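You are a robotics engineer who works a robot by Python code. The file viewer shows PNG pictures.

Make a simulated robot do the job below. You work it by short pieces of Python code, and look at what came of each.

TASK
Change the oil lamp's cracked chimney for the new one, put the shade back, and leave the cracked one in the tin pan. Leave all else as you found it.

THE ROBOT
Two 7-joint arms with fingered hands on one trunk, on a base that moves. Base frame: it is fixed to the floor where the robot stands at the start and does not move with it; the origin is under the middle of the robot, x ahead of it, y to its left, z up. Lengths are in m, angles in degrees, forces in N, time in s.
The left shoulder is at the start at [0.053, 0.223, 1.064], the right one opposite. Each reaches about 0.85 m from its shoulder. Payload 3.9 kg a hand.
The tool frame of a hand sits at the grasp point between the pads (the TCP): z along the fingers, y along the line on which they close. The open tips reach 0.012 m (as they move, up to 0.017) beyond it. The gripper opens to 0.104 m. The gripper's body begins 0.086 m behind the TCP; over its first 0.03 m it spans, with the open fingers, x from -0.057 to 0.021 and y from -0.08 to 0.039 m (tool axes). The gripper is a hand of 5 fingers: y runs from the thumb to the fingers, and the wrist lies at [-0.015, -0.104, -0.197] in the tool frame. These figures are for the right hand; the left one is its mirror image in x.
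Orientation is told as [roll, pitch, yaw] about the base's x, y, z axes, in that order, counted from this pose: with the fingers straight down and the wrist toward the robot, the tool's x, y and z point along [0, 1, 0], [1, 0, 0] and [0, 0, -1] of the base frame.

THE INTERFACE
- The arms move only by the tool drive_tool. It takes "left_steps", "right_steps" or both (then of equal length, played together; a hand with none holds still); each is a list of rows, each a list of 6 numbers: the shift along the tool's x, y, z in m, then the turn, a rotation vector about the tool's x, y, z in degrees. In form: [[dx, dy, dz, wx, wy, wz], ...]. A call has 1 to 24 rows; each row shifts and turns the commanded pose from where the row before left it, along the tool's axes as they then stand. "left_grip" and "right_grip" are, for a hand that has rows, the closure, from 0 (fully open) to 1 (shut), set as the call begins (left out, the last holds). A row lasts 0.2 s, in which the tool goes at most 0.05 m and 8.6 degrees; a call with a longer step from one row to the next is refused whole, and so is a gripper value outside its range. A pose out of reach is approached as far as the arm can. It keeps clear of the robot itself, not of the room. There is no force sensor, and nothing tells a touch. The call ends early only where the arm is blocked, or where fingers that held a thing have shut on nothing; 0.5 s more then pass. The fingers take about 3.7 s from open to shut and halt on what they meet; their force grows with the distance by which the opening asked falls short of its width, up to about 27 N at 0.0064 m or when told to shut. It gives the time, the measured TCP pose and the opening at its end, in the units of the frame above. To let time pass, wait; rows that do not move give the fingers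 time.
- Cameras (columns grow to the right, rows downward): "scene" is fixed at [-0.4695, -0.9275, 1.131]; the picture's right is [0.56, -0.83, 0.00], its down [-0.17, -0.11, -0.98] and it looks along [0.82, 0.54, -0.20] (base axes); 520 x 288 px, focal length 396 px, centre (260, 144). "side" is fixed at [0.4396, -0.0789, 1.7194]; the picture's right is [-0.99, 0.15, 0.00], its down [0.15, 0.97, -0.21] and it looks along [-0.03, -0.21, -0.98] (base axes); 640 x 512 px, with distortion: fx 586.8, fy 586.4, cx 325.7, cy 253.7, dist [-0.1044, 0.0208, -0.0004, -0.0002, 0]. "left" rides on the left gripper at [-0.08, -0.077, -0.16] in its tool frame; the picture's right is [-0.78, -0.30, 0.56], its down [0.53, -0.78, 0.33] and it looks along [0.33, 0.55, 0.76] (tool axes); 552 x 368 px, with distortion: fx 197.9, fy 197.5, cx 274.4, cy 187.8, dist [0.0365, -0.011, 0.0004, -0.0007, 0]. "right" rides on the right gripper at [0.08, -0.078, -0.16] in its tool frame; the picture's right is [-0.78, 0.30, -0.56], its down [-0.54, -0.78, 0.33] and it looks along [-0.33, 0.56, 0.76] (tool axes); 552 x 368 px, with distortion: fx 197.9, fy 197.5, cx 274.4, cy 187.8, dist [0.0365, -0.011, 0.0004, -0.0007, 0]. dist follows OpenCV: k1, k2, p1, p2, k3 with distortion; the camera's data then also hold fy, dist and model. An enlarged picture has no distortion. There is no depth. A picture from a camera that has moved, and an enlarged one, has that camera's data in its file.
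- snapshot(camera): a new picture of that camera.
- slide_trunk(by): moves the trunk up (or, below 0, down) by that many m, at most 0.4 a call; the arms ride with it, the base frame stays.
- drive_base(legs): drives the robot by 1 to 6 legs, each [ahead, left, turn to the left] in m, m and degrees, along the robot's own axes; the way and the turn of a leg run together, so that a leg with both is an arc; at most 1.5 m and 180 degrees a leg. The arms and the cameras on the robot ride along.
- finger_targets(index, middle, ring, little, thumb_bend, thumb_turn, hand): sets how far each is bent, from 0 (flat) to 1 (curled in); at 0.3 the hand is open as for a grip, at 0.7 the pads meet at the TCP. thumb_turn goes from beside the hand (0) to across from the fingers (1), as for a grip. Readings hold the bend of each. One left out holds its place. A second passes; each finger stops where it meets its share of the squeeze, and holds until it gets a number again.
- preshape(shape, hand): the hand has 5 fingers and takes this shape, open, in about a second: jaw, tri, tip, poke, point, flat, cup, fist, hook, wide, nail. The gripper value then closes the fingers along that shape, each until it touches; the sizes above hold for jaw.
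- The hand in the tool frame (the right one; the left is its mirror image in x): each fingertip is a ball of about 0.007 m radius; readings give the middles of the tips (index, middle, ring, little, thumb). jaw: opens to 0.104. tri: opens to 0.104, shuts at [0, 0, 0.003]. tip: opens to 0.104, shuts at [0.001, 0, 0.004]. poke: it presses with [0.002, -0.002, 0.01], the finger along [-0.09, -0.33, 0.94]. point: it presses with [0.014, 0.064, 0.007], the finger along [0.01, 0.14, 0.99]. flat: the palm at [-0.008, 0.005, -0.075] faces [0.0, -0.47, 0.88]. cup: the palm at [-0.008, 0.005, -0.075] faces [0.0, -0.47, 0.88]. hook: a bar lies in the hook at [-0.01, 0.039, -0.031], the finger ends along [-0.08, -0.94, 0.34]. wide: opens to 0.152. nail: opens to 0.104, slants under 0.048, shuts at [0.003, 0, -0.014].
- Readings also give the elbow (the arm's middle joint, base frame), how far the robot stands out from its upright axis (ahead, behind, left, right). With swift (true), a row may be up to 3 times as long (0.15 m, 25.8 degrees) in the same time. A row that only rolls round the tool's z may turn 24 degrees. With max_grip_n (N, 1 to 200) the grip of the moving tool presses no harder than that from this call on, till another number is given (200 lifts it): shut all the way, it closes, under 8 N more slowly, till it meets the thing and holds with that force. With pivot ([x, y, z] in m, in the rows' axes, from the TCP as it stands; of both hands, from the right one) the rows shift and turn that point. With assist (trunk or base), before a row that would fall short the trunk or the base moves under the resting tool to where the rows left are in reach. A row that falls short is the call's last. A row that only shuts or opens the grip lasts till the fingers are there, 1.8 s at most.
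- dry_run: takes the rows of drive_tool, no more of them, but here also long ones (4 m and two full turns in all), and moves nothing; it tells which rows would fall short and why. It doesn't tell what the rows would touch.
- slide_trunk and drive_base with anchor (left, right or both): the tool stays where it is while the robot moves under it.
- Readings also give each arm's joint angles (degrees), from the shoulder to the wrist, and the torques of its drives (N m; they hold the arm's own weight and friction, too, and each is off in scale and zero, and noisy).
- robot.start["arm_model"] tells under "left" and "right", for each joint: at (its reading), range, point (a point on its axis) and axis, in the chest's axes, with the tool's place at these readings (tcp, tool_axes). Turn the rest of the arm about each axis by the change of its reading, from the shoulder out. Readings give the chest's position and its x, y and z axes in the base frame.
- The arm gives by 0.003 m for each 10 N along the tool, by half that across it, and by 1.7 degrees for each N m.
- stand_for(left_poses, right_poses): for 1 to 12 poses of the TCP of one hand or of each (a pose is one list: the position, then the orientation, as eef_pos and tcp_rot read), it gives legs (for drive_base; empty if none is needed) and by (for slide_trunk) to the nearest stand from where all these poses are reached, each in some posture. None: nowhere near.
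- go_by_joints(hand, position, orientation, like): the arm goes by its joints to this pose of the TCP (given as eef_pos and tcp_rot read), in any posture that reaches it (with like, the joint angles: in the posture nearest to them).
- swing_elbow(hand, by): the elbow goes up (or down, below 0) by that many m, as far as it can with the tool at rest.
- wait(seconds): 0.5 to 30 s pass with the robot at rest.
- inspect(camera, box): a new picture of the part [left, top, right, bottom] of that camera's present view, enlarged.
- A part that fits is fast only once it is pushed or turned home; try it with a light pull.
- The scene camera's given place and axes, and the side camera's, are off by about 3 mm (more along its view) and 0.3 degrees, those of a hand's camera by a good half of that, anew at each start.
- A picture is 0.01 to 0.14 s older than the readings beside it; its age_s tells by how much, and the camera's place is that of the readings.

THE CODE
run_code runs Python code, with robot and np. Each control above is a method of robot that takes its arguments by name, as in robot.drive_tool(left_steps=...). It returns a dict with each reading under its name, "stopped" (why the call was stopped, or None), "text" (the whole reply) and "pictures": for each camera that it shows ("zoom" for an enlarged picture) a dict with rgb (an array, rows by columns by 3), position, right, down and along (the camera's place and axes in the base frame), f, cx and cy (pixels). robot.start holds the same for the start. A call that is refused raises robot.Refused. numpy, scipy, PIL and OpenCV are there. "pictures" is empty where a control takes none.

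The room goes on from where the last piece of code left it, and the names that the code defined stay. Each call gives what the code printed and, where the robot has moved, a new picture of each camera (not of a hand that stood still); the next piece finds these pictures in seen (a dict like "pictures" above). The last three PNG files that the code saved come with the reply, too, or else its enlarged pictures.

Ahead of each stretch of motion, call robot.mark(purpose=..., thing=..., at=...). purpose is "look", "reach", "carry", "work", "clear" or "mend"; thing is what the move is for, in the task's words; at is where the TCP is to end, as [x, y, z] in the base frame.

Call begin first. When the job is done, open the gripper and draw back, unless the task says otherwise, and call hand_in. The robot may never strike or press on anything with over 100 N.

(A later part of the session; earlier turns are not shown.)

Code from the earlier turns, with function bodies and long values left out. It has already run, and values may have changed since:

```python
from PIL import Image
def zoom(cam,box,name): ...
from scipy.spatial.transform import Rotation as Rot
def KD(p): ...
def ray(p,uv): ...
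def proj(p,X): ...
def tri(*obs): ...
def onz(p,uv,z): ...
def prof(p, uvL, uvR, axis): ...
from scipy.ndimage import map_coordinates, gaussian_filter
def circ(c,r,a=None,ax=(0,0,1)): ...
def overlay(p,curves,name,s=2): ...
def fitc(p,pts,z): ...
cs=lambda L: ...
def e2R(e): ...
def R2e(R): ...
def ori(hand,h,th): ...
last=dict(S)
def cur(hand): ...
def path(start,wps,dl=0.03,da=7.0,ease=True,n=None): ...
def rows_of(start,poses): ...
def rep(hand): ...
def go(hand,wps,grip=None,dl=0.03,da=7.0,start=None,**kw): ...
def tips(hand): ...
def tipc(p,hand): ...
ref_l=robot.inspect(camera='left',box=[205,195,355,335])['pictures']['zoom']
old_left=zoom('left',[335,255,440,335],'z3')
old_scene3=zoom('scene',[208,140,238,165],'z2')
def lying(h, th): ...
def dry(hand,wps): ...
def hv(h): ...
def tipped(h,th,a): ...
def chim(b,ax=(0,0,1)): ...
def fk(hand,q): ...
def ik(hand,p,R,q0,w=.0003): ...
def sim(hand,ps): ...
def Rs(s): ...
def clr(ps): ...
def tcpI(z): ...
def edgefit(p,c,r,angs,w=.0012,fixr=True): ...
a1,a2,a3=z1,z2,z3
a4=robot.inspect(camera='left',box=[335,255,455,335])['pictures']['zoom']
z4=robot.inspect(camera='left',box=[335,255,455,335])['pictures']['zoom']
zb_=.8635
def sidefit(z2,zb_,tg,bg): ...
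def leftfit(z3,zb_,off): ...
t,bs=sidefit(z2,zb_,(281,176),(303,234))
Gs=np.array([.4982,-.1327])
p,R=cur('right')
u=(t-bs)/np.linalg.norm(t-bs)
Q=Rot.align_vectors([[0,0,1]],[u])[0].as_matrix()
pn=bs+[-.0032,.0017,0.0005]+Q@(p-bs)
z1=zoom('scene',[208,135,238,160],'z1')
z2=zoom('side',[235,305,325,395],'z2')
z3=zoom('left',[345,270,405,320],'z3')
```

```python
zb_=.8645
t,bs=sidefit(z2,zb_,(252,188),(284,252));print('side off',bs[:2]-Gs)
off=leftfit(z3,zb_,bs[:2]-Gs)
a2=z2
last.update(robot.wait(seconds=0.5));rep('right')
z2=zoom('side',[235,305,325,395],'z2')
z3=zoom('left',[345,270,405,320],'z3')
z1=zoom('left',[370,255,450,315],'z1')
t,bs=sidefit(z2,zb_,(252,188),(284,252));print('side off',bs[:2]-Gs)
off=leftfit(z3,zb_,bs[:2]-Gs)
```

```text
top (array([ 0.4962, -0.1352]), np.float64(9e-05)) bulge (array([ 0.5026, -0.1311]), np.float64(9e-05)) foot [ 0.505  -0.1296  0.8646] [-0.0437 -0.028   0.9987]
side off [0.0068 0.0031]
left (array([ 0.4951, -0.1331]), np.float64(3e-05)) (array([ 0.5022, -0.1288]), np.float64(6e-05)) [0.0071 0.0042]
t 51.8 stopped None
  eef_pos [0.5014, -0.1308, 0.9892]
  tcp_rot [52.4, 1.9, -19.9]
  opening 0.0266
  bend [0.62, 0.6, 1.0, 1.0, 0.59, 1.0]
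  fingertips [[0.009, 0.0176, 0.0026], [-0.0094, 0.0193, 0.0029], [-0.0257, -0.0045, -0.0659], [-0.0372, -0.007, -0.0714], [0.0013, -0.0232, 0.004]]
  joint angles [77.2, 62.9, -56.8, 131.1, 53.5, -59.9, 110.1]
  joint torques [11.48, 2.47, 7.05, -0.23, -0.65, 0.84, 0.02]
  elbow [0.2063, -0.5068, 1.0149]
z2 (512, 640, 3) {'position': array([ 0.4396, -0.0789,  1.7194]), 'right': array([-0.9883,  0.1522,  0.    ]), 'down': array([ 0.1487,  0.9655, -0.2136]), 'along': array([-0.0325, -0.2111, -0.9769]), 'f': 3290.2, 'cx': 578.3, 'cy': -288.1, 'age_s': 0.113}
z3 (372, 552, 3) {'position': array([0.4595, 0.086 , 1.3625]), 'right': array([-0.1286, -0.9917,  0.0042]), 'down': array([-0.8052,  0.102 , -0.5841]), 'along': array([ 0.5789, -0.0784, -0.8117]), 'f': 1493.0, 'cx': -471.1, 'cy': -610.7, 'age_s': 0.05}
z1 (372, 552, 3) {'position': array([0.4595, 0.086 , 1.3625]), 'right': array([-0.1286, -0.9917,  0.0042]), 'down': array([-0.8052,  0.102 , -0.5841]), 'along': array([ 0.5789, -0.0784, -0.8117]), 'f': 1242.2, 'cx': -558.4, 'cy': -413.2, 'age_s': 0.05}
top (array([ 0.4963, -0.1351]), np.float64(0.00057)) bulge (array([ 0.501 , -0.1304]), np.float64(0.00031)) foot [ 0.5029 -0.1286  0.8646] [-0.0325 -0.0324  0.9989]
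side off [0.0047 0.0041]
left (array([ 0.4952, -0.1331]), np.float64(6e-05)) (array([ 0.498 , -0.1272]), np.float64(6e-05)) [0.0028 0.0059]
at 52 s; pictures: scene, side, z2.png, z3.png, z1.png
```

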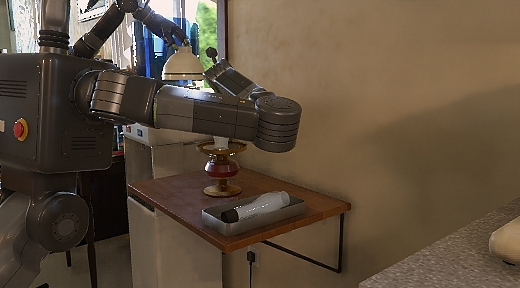

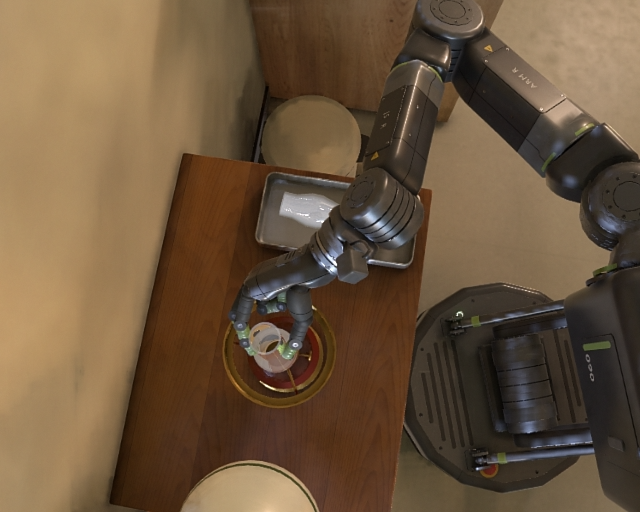

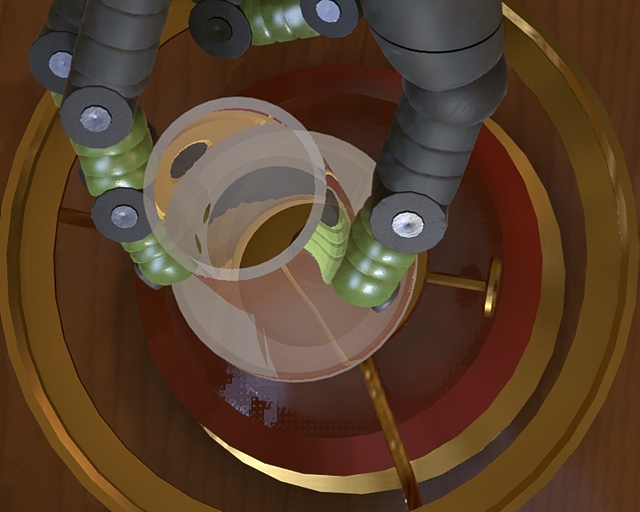

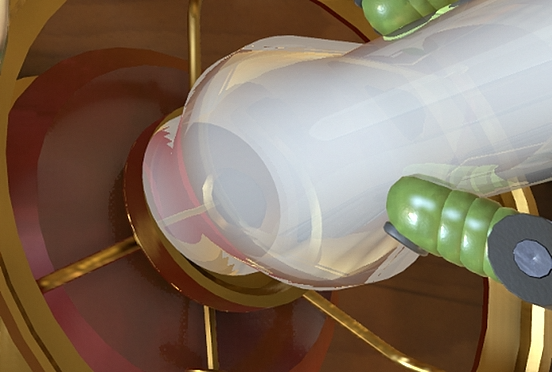

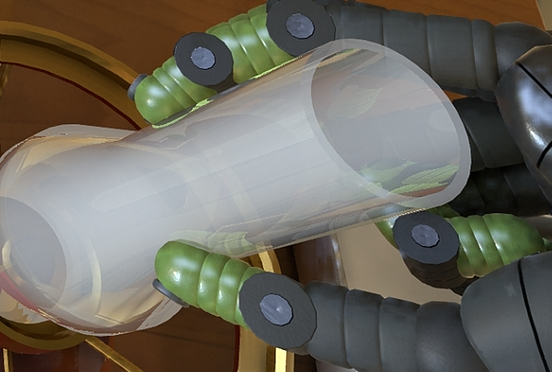

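```python
def hough(p,c0,r,angs,rng=.009,step=.0003,sign=0):
    im=gaussian_filter(p['rgb'].astype(float),(1.2,1.2,0))
    a=np.radians(angs);d=np.stack([np.cos(a),np.sin(a),0*a],1);best=[]
    g=np.arange(-rng,rng+1e-9,step);C=np.array([[c0[0]+x,c0[1]+y,c0[2]] for x in g for y in g])
    def val(rr):
        uv=proj(p,(C[:,None]+rr*d[None]).reshape(-1,3))-.5
        return map_coordinates(im[...,2],[uv[:,1],uv[:,0]],order=1).reshape(len(C),-1)
    s=np.clip(val(r-.0004)-val(r+.0004),-20,20).mean(1)
    return C[s.argmax()],s.max().round(1)
def meas(zb_,save=True):
    global z2,z3
    z2=robot.inspect(camera='side',box=[235,305,325,395])['pictures']['zoom'];z3=robot.inspect(camera='left',box=[345,270,405,320])['pictures']['zoom']
    t,s1=hough(z2,[*Gs,zb_+.202],.0181,np.arange(0,360,8),.012);m,s2=hough(z2,[*Gs,zb_+.056],.0298,np.arange(0,150,4))
    f,s3=hough(z3,[.4951,-.1331,zb_],.0217,np.arange(20,200,6))
    g=edgefit(z3,[.4951,-.1331,.8615],.0271,np.arange(100,190,4),w=.0015)[0]
    u=(t-m)/np.linalg.norm(t-m);b=m-.056*u
    print('side foot',b[:2]-Gs,'top',t[:2]-Gs,'u',u,(s1,s2),'age',z2['age_s'],'| left foot',f[:2]-g,s3,g,'age',z3['age_s'])
    Image.fromarray(z2['rgb']).save('z2.png');Image.fromarray(z3['rgb']).save('z3.png')
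    return b,u,f[:2]-g
meas(zb_)
for i in range(2):
    last.update(robot.wait(seconds=0.5));print(last['clock'],last['right_fingertips'],last['right_opening']);M=meas(zb_)
```

```text
side foot [0.003  0.0048] top [ 0.0009 -0.0027] u [-0.0103 -0.037   0.9993] (np.float64(19.1), np.float64(18.3)) age 0.113 | left foot [0.0027 0.0064] 20.0 [ 0.4951 -0.1332] age 0.05
52.3 [[0.009, 0.0176, 0.0026], [-0.009, 0.0212, 0.0028], [-0.0257, -0.0045, -0.0659], [-0.0372, -0.007, -0.0714], [0.0013, -0.0232, 0.004]] 0.0267
side foot [0.0024 0.0053] top [ 0.0012 -0.003 ] u [-0.0062 -0.0411  0.9991] (np.float64(18.9), np.float64(18.4)) age 0.091 | left foot [0.0024 0.0063] 20.0 [ 0.4951 -0.1331] age 0.029
52.8 [[0.009, 0.0176, 0.0026], [-0.0098, 0.0212, 0.0037], [-0.0257, -0.0045, -0.0659], [-0.0372, -0.007, -0.0714], [0.0005, -0.0248, 0.0029]] 0.0276
side foot [0.0034 0.0045] top [ 0.0009 -0.003 ] u [-0.0123 -0.037   0.9992] (np.float64(19.3), np.float64(18.2)) age 0.069 | left foot [0.003  0.0057] 20.0 [ 0.4951 -0.1331] age 0.04
at 53 s; pictures: scene, side, z2.png, z3.png
```

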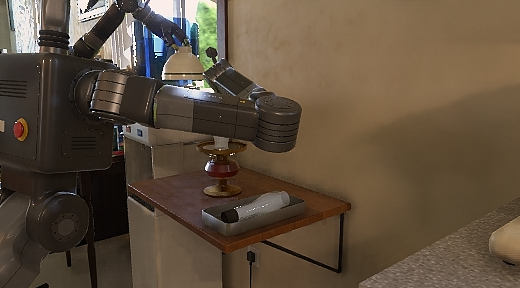

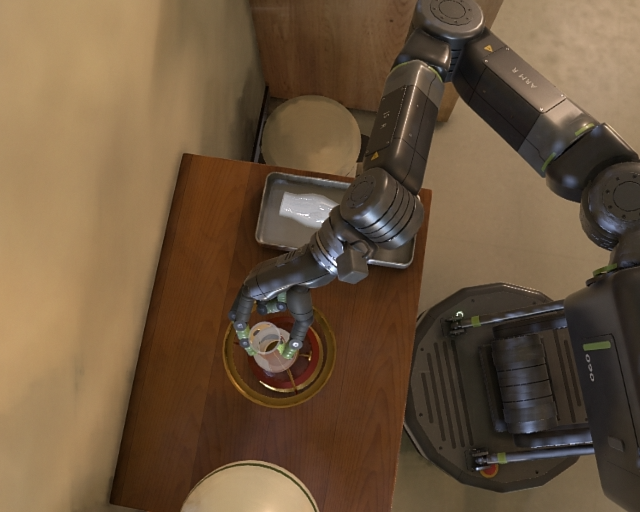

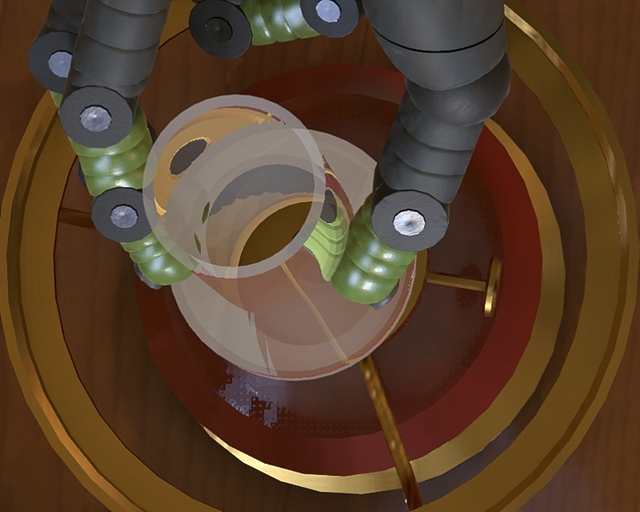

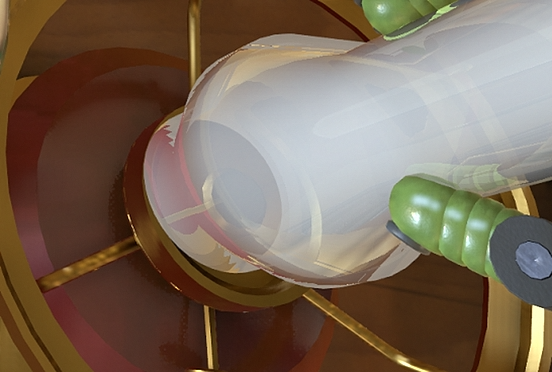

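```python
p,R=cur('right');pn=p+[-.003,-.0048,.002]
robot.mark(purpose='mend',thing='new chimney',at=pn.tolist())
go('right',[(p+[-.0007,-.001,.0018],R),(pn,R)],dl=.003)
zb_=.865;M=meas(zb_)
z1=zoom('scene',[208,135,238,160],'z1')
```

```text
t 54.0 stopped None
  eef_pos [0.4975, -0.1338, 0.9902]
  tcp_rot [52.4, 1.9, -20.0]
  opening 0.0276
  bend [0.62, 0.6, 1.0, 1.0, 0.59, 1.0]
  fingertips [[0.009, 0.0176, 0.0026], [-0.0098, 0.0212, 0.0037], [-0.0257, -0.0045, -0.0659], [-0.0372, -0.007, -0.0714], [0.0005, -0.0248, 0.0029]]
  joint angles [77.1, 64.0, -56.3, 131.7, 54.3, -59.6, 109.9]
  joint torques [12.02, 3.15, 7.21, -0.16, -0.6, 0.74, -0.05]
  elbow [0.2042, -0.5081, 1.0145]
side foot [-0.0002  0.0006] top [-0.0027 -0.0069] u [-0.0123 -0.037   0.9992] (np.float64(19.2), np.float64(19.9)) age 0.083 | left foot [-0.0004  0.0018] 20.0 [ 0.4952 -0.1331] age 0.054
z1 (288, 520, 3) {'position': array([-0.4695, -0.9275,  1.131 ]), 'right': array([ 0.555 , -0.8318,  0.    ]), 'down': array([-0.1655, -0.1104, -0.98  ]), 'along': array([ 0.8152,  0.5439, -0.1989]), 'f': 4557.7, 'cx': 686.2, 'cy': 103.7, 'age_s': 0.075}
at 54 s; pictures: scene, right, side, z2.png, z3.png, z1.png
```

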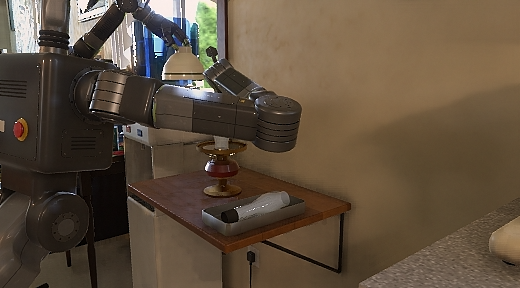

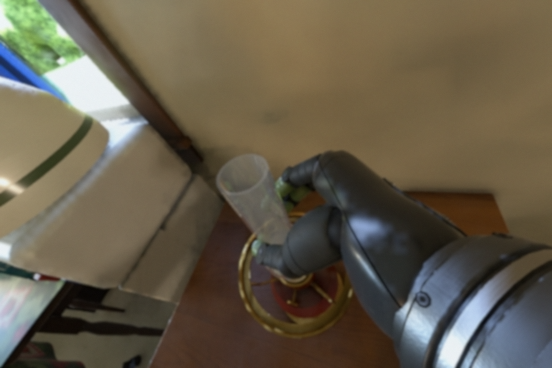

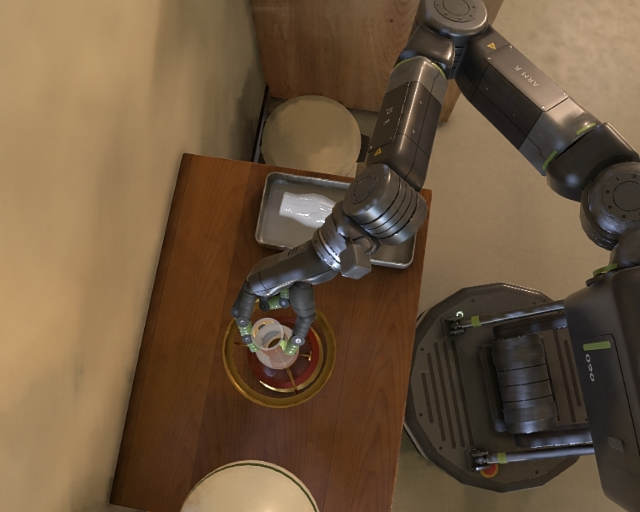

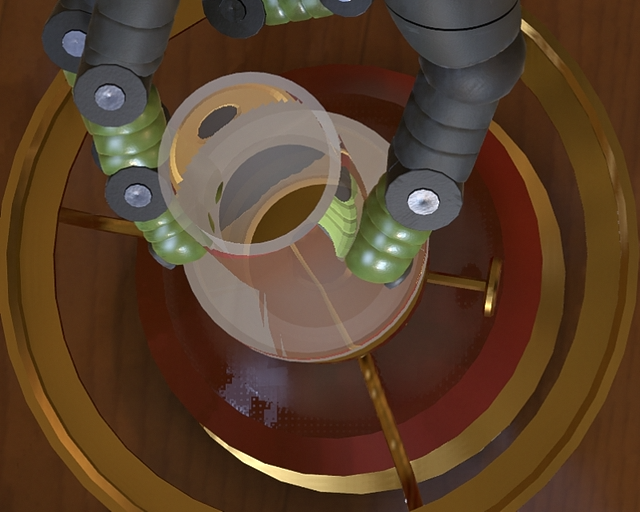

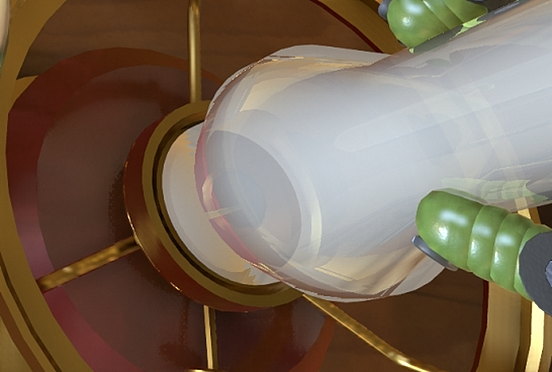

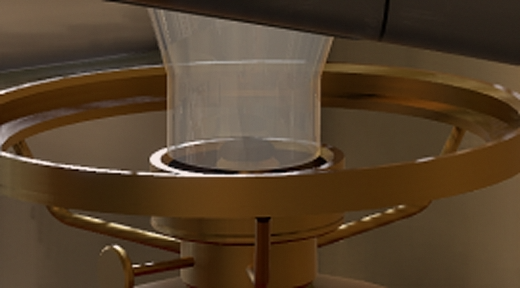

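```python
p,R=cur('right');pn=p+[.0006,-.0009,-.008]
robot.mark(purpose='carry',thing='new chimney',at=(p+[.002,.003,-.019]).tolist())
go('right',[(p+[.0005,-.0008,-.002],R),(pn,R)],dl=.003)
zb_=.857;M=meas(zb_)
z1=zoom('scene',[208,135,238,160],'z1')
```

```text
t 55.2 stopped None
  eef_pos [0.4977, -0.1365, 0.9826]
  tcp_rot [52.3, 1.9, -20.0]
  opening 0.0276
  bend [0.62, 0.6, 1.0, 1.0, 0.59, 1.0]
  fingertips [[0.009, 0.0176, 0.0026], [-0.0098, 0.0212, 0.0037], [-0.0257, -0.0045, -0.0659], [-0.0372, -0.007, -0.0714], [0.0005, -0.0248, 0.0029]]
  joint angles [77.0, 64.8, -58.3, 131.7, 53.0, -57.8, 110.5]
  joint torques [11.36, 3.33, 7.04, -0.27, -0.68, 0.95, 0.0]
  elbow [0.1979, -0.5131, 1.0155]
side foot [ 0.0002 -0.0011] top [-0.0015 -0.009 ] u [-0.0082 -0.039   0.9992] (np.float64(19.5), np.float64(19.9)) age 0.104 | left foot [ 0.0001 -0.0003] 20.0 [ 0.495  -0.1331] age 0.041
z1 (288, 520, 3) {'position': array([-0.4695, -0.9275,  1.131 ]), 'right': array([ 0.555 , -0.8318,  0.    ]), 'down': array([-0.1655, -0.1104, -0.98  ]), 'along': array([ 0.8152,  0.5439, -0.1989]), 'f': 4557.7, 'cx': 686.2, 'cy': 103.7, 'age_s': 0.095}
at 55 s; pictures: scene, right, side, z2.png, z3.png, z1.png
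```

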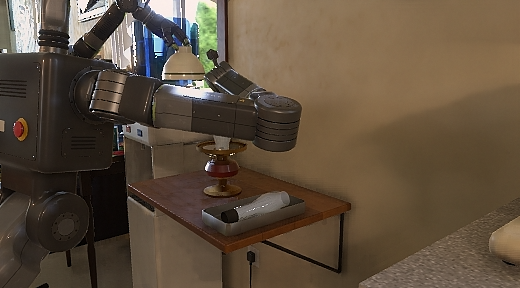

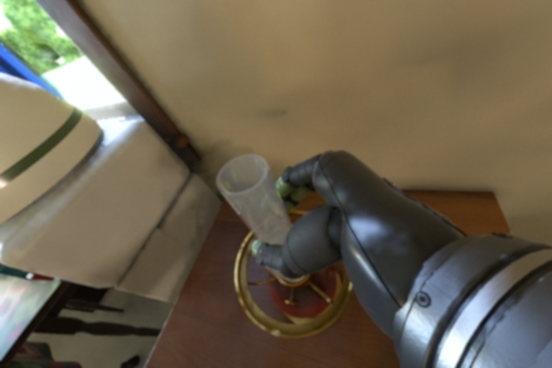

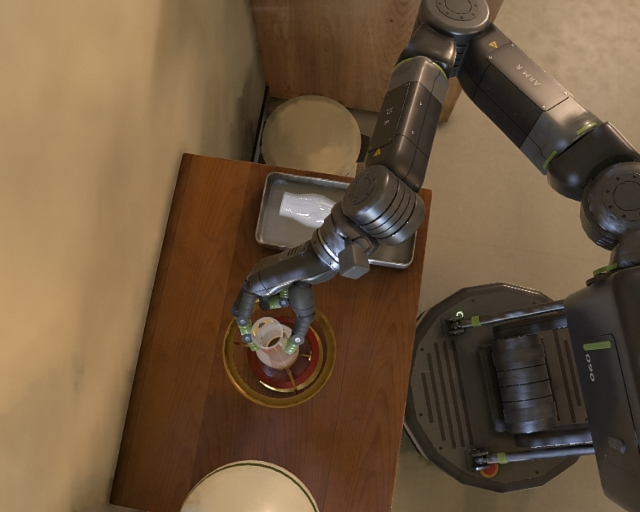

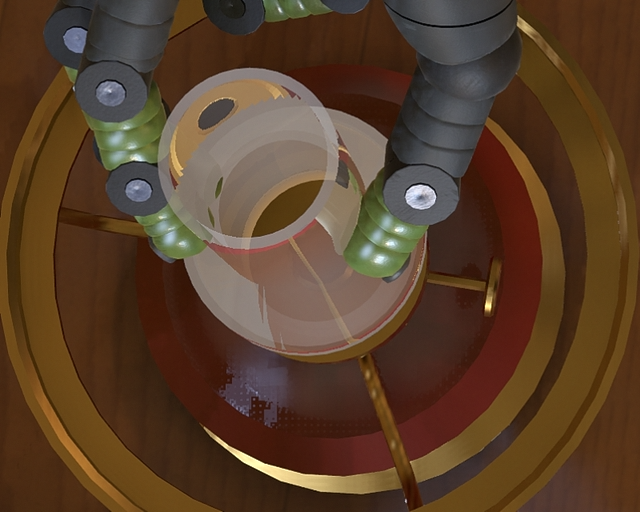

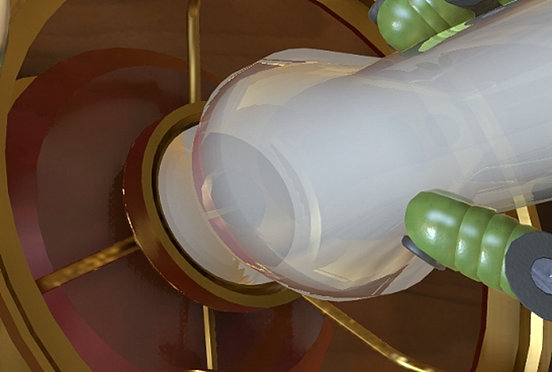

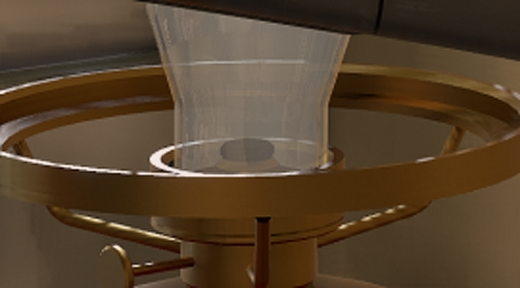

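```python
p,R=cur('right');bs,u,_=M
Q=Rot.align_vectors([[0,0,1]],[u])[0].as_matrix()
pn=bs+[0,.0006,-.0125]+Q@(p-bs);print(pn-p)
robot.mark(purpose='carry',thing='new chimney',at=pn.tolist())
go('right',[(pn,Q@R)],dl=.004,da=1)
zb_=.8455;M=meas(zb_)
z1=zoom('scene',[208,140,238,165],'z1')
z3=zoom('left',[335,255,440,335],'z3')
Image.fromarray(np.hstack([old_scene3['rgb'],z1['rgb']])).save('z1.png')
Image.fromarray(np.hstack([old_left['rgb'],z3['rgb']])).save('z3.png')
```

```text
[ 0.001   0.0055 -0.0125]
t 56.3 stopped None
  eef_pos [0.498, -0.1319, 0.973]
  tcp_rot [50.4, 1.6, -20.0]
  opening 0.028
  bend [0.62, 0.6, 1.0, 1.0, 0.59, 1.0]
  fingertips [[0.009, 0.0176, 0.0026], [-0.0096, 0.0208, 0.0034], [-0.0257, -0.0045, -0.0659], [-0.0372, -0.007, -0.0714], [0.0005, -0.0248, 0.0029]]
  joint angles [77.0, 62.9, -59.3, 131.5, 51.3, -60.2, 110.3]
  joint torques [10.05, 2.79, 5.76, -0.71, -0.37, 0.48, -0.17]
  elbow [0.2073, -0.5035, 1.0119]
side foot [-0.0008 -0.001 ] top [ 0.     -0.0006] u [0.0041 0.0021 1.    ] (np.float64(14.6), np.float64(18.1)) age 0.124 | left foot [ 0.0003 -0.0045] 18.6 [ 0.4951 -0.1331] age 0.028
z1 (288, 520, 3) {'position': array([-0.4695, -0.9275,  1.131 ]), 'right': array([ 0.555 , -0.8318,  0.    ]), 'down': array([-0.1655, -0.1104, -0.98  ]), 'along': array([ 0.8152,  0.5439, -0.1989]), 'f': 4557.7, 'cx': 686.2, 'cy': 46.1, 'age_s': 0.115}
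z3 (372, 552, 3) {'position': array([0.4591, 0.0862, 1.3627]), 'right': array([-0.1285, -0.9917,  0.0042]), 'down': array([-0.805 ,  0.1019, -0.5844]), 'along': array([ 0.5791, -0.0785, -0.8115]), 'f': 934.5, 'cx': -248.0, 'cy': -311.2, 'age_s': 0.028}
at 56 s; pictures: scene, right, side, z2.png, z1.png, z3.png
```

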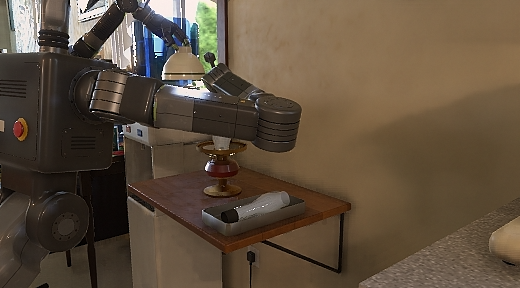

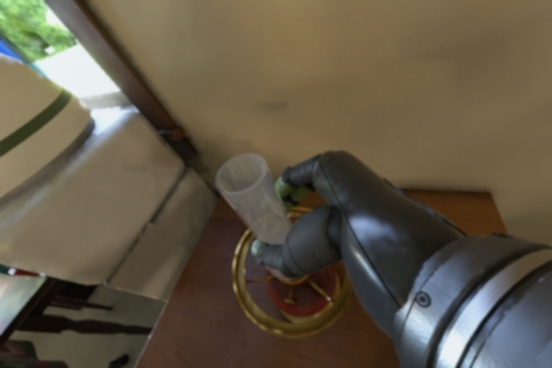

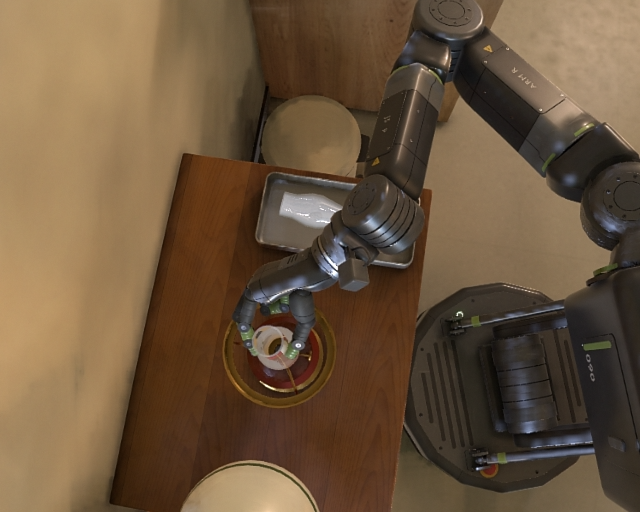

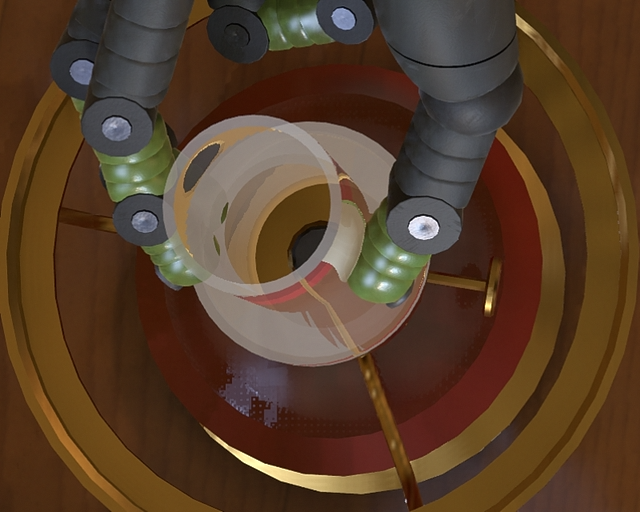

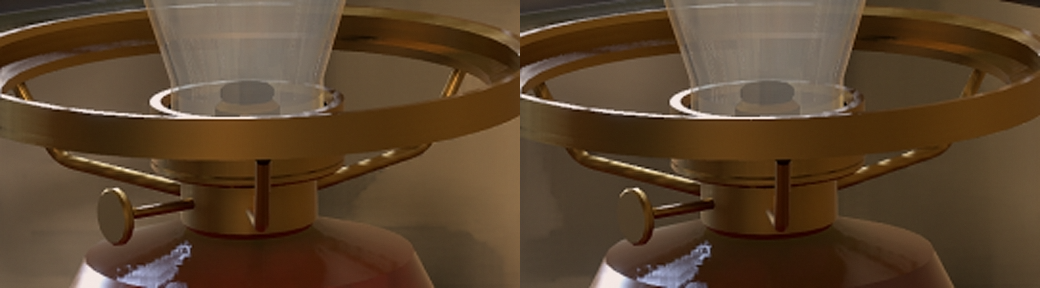

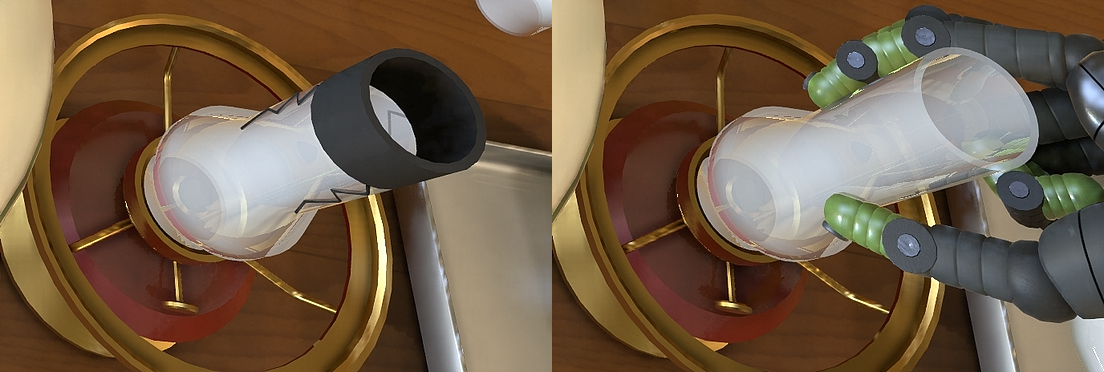

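```python
p,R=cur('right')
RE=ori('right',82,50);PE=np.array([.45,-.38,1.04])
wps=[(p-.06*R[:,2],R),(PE,RE)]
t=dry('right',wps);print(t)
if t.startswith('every'):
    robot.mark(purpose='clear',thing='new chimney',at=PE.tolist())
    last.update(robot.drive_tool(right_steps=[[0]*6],right_grip=0.33));rep('right')
    go('right',wps,grip=0.0,dl=.03)
    zb_=.8455;M=meas(zb_)
    z1=zoom('scene',[150,30,265,170],'z1')
    z3=zoom('left',[205,195,355,335],'z3')
    Image.fromarray(np.hstack([ref_l['rgb'],z3['rgb']])).save('z3.png');rep('left')
```

```text
every row is in reach
t 58.1 stopped None
  eef_pos [0.4984, -0.1313, 0.9713]
  tcp_rot [50.0, 1.5, -20.1]
  opening 0.0715
  bend [0.43, 0.43, 0.95, 0.97, 0.42, 0.99]
  fingertips [[0.0084, 0.0414, 0.0047], [-0.0087, 0.042, 0.0047], [-0.0244, -0.0067, -0.0555], [-0.0373, -0.0081, -0.0629], [0.0009, -0.0436, 0.0028]]
  joint angles [77.0, 62.6, -59.4, 131.7, 50.9, -60.7, 110.3]
  joint torques [11.27, 3.04, 6.79, -0.27, -0.64, 0.77, -0.03]
  elbow [0.2122, -0.508, 1.0127]
t 60.8 stopped None
  eef_pos [0.4505, -0.3797, 1.0376]
  tcp_rot [49.8, 0.2, -7.9]
  opening 0.0953
  bend [0.31, 0.3, 0.95, 0.96, 0.34, 0.97]
  fingertips [[0.0088, 0.0592, 0.0023], [-0.0092, 0.059, 0.0044], [-0.0252, -0.0085, -0.0551], [-0.0362, -0.0089, -0.0626], [-0.0005, -0.0595, 0.0004]]
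  joint angles [77.1, 97.9, -54.4, 105.3, 127.9, -51.8, 27.1]
  joint torques [5.58, 5.62, 7.56, -1.37, 0.46, 0.8, -0.05]
  elbow [0.0323, -0.5517, 1.086]
side foot [ 0.0001 -0.0002] top [-0.0003  0.0006] u [-0.0021  0.0041  1.    ] (np.float64(19.9), np.float64(19.7)) age 0.122 | left foot [ 0.0009 -0.0042] 17.6 [ 0.4951 -0.1331] age 0.034
z1 (288, 520, 3) {'position': array([-0.4695, -0.9275,  1.131 ]), 'right': array([ 0.555 , -0.8318,  0.    ]), 'down': array([-0.1655, -0.1104, -0.98  ]), 'along': array([ 0.8152,  0.5439, -0.1989]), 'f': 813.9, 'cx': 368.0, 'cy': 234.5, 'age_s': 0.098}
z3 (372, 552, 3) {'position': array([0.4594, 0.0854, 1.3625]), 'right': array([-0.1286, -0.9917,  0.0038]), 'down': array([-0.8052,  0.1023, -0.584 ]), 'along': array([ 0.5788, -0.0781, -0.8117]), 'f': 534.3, 'cx': 260.8, 'cy': -19.4, 'age_s': 0.044}
t 60.8 stopped None
  eef_pos [0.5408, 0.0707, 1.186]
  tcp_rot [-36.0, 0.0, 9.9]
  opening 0.0461
  bend [0.53, 0.54, 1.0, 1.0, 0.51, 1.0]
  fingertips [[-0.0083, 0.0295, 0.0036], [0.0087, 0.0274, 0.0033], [0.025, -0.0041, -0.0669], [0.0373, -0.0058, -0.0713], [0.0002, -0.035, 0.0039]]
  joint angles [110.4, 33.0, -53.2, 95.2, 75.6, -90.7, 82.2]
  joint torques [16.22, 0.33, 6.86, -0.8, -0.78, 1.11, 0.01]
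  elbow [0.3249, 0.3891, 1.1338]
at 62 s; pictures: scene, right, side, z2.png, z1.png, z3.png
```

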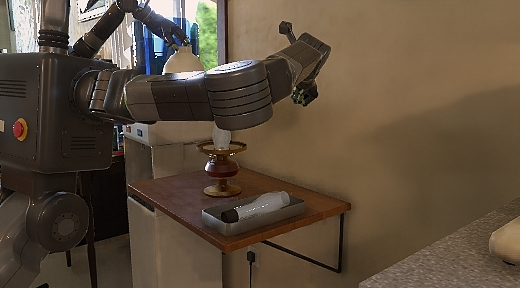

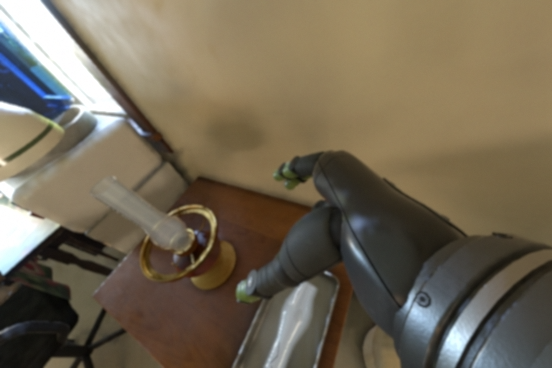

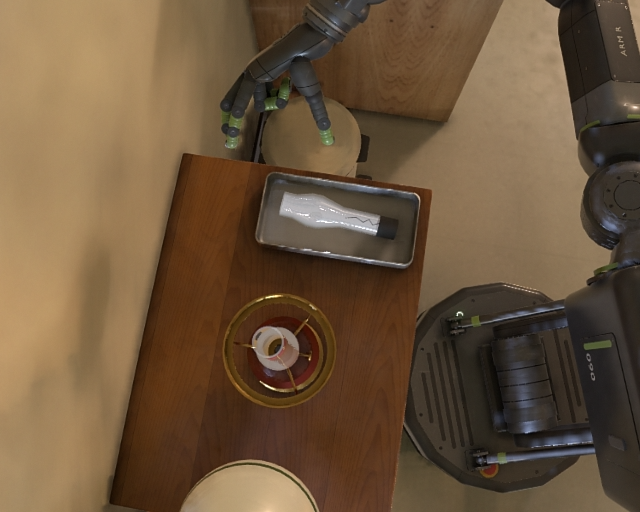

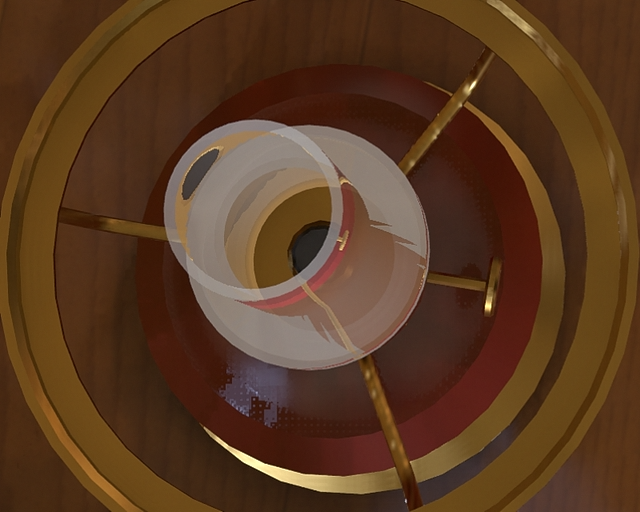

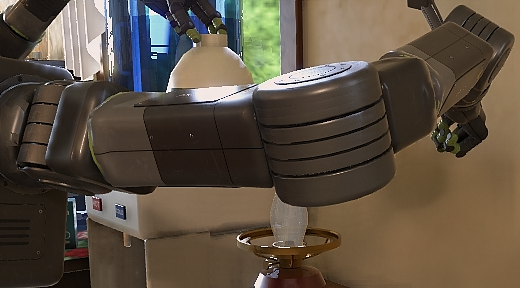

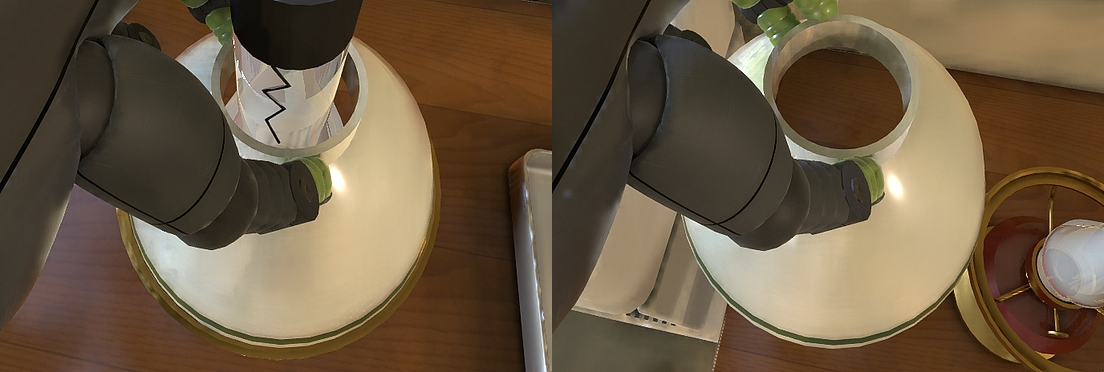

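```python
p,R=cur('left');X=np.array([.4978,-.1266,0])
robot.mark(purpose='carry',thing='shade',at=(X+[0,0,.9735]).tolist())
go('left',[(X+[.006,.03,1.185],R),(X+[0,0,1.16],R),(X+[0,0,1.075],R)],dl=.022)
z2=zoom('side',[200,270,350,410],'z2')
z3=zoom('left',[205,195,355,335],'z3')
z1=zoom('right',[0,90,240,300],'z1')
p,R=cur('left')
n,s=hough(z2,[*Gs,p[2]+.002],.0276,np.arange(0,360,6));print('neck',n[:2]-Gs,s)
m,s=hough(z2,[*Gs,p[2]-.10],.0745,np.arange(-190,10,4));print('skirt',m[:2]-Gs,s)
overlay(z2,[circ([*Gs,n[2]],.0276),circ([*Gs,m[2]],.0745)],'z2')
```

```text
t 66.3 stopped None
  eef_pos [0.4977, -0.1267, 1.0712]
  tcp_rot [-36.0, -0.1, 9.9]
  opening 0.0466
  bend [0.53, 0.55, 1.0, 1.0, 0.51, 1.0]
  fingertips [[-0.0087, 0.029, 0.0026], [0.0103, 0.0266, 0.0037], [0.025, -0.0041, -0.0669], [0.0373, -0.0058, -0.0713], [0.0002, -0.035, 0.0039]]
  joint angles [106.1, 10.7, -68.4, 101.7, 57.9, -86.8, 109.7]
  joint torques [15.85, 1.66, 7.94, -0.77, -1.19, 0.65, 0.0]
  elbow [0.3722, 0.2667, 1.1117]
z2 (512, 640, 3) {'position': array([ 0.4396, -0.0789,  1.7194]), 'right': array([-0.9883,  0.1522,  0.    ]), 'down': array([ 0.1487,  0.9655, -0.2136]), 'along': array([-0.0325, -0.2111, -0.9769]), 'f': 2114.6, 'cx': 505.0, 'cy': -58.9, 'age_s': 0.124}
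z3 (372, 552, 3) {'position': array([ 0.4165, -0.1116,  1.249 ]), 'right': array([-0.127 , -0.9919,  0.0025]), 'down': array([-0.8056,  0.1017, -0.5836]), 'along': array([ 0.5786, -0.0761, -0.812 ]), 'f': 534.3, 'cx': 260.8, 'cy': -19.4, 'age_s': 0.029}
z1 (372, 552, 3) {'position': array([ 0.3638, -0.4402,  1.2039]), 'right': array([ 0.1619, -0.958 , -0.2367]), 'down': array([-0.7848,  0.0204, -0.6195]), 'along': array([ 0.5983,  0.2859, -0.7485]), 'f': 353.8, 'cx': 494.1, 'cy': 173.6, 'age_s': 0.052}
neck [-0.0015  0.0078] 4.7
skirt [ 0.0009 -0.0033] 20.0
at 67 s; pictures: scene, left, side, z3.png, z1.png, z2.png
```

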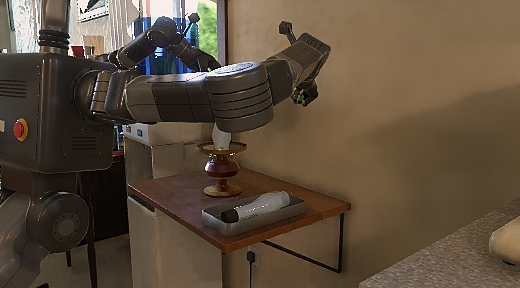

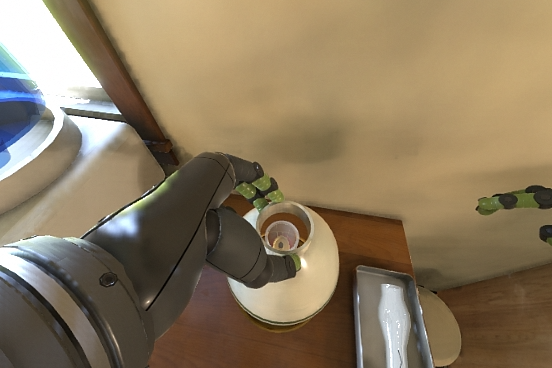

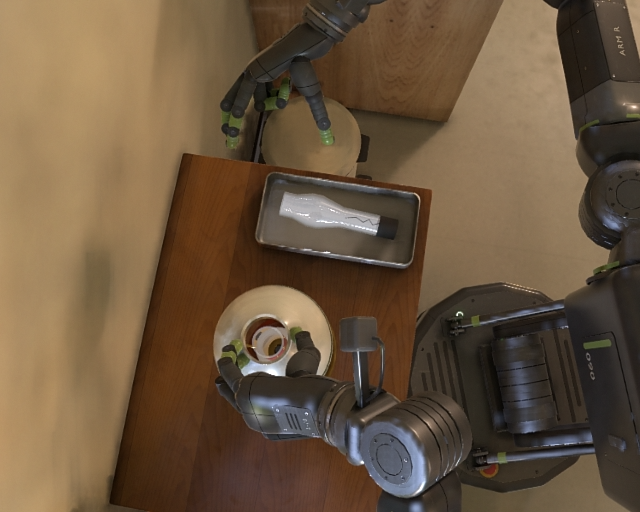

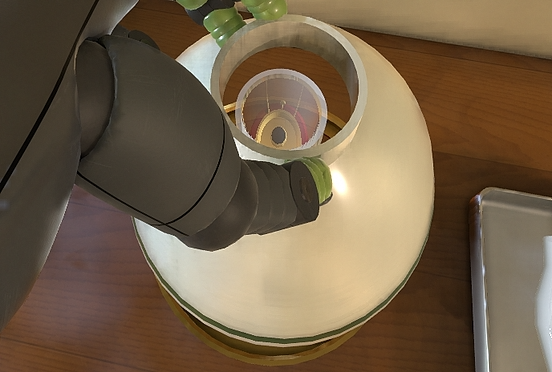

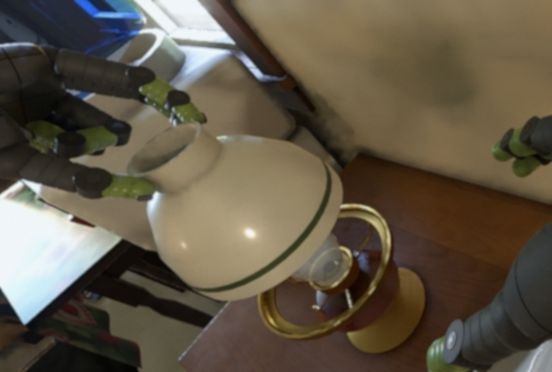

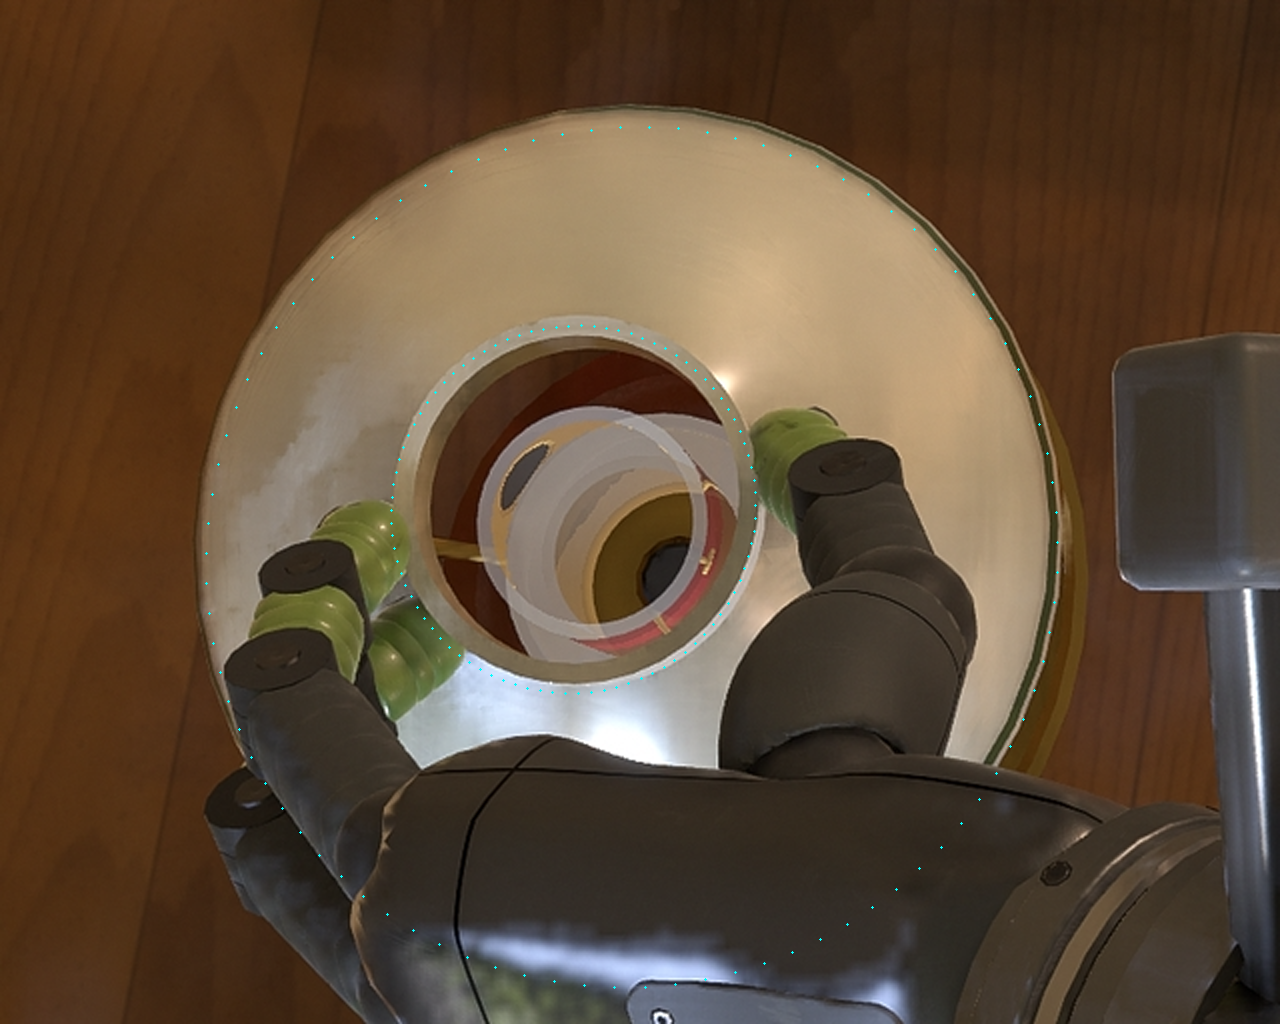

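```python
p,R=cur('left')
go('left',[(p+[0,.0018,-.012],R),([p[0]-.0003,p[1]+.002,.987],R)],dl=.014)
z2=zoom('side',[210,275,350,400],'z2')
z3=zoom('left',[205,195,355,335],'z3')
z1=zoom('scene',[190,125,255,165],'z1')
p,R=cur('left')
print('skirt',edgefit(z2,[*Gs,p[2]-.103],.0755,np.arange(-200,20,4),w=.002,fixr=False),'ring',edgefit(z2,[*Gs,.876],.081,np.arange(-200,20,4),w=.001,fixr=False))
Image.fromarray(np.hstack([ref_l['rgb'],z3['rgb']])).save('z3.png')
```

```text
t 71.7 stopped None
  eef_pos [0.4968, -0.1249, 0.9878]
  tcp_rot [-35.8, 0.0, 10.1]
  opening 0.0464
  bend [0.53, 0.54, 1.0, 1.0, 0.52, 1.0]
  fingertips [[-0.0075, 0.0309, 0.0048], [0.0093, 0.0274, 0.0045], [0.025, -0.0041, -0.0669], [0.0373, -0.0058, -0.0713], [0.0002, -0.035, 0.0039]]
  joint angles [98.2, 13.3, -75.0, 108.1, 48.9, -82.7, 114.7]
  joint torques [16.38, 0.16, 8.5, 0.42, -1.36, 0.48, 0.02]
  elbow [0.3772, 0.279, 1.0623]
z2 (512, 640, 3) {'position': array([ 0.4396, -0.0789,  1.7194]), 'right': array([-0.9883,  0.1522,  0.    ]), 'down': array([ 0.1487,  0.9655, -0.2136]), 'along': array([-0.0325, -0.2111, -0.9769]), 'f': 2371.2, 'cx': 506.6, 'cy': -86.2, 'age_s': 0.115}
z3 (372, 552, 3) {'position': array([ 0.4148, -0.1092,  1.1663]), 'right': array([-0.1254, -0.9921,  0.0041]), 'down': array([-0.8059,  0.0995, -0.5837]), 'along': array([ 0.5786, -0.0765, -0.812 ]), 'f': 534.3, 'cx': 260.8, 'cy': -19.4, 'age_s': 0.043}
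z1 (288, 520, 3) {'position': array([-0.4695, -0.9275,  1.131 ]), 'right': array([ 0.555 , -0.8318,  0.    ]), 'down': array([-0.1655, -0.1104, -0.98  ]), 'along': array([ 0.8152,  0.5439, -0.1989]), 'f': 2848.6, 'cx': 530.0, 'cy': 136.8, 'age_s': 0.104}
skirt (array([ 0.4977, -0.1332,  0.0749]), np.float64(0.00023)) ring (array([ 0.4981, -0.1326,  0.0813]), np.float64(7e-05))
at 72 s; pictures: scene, left, side, z2.png, z1.png, z3.png
```

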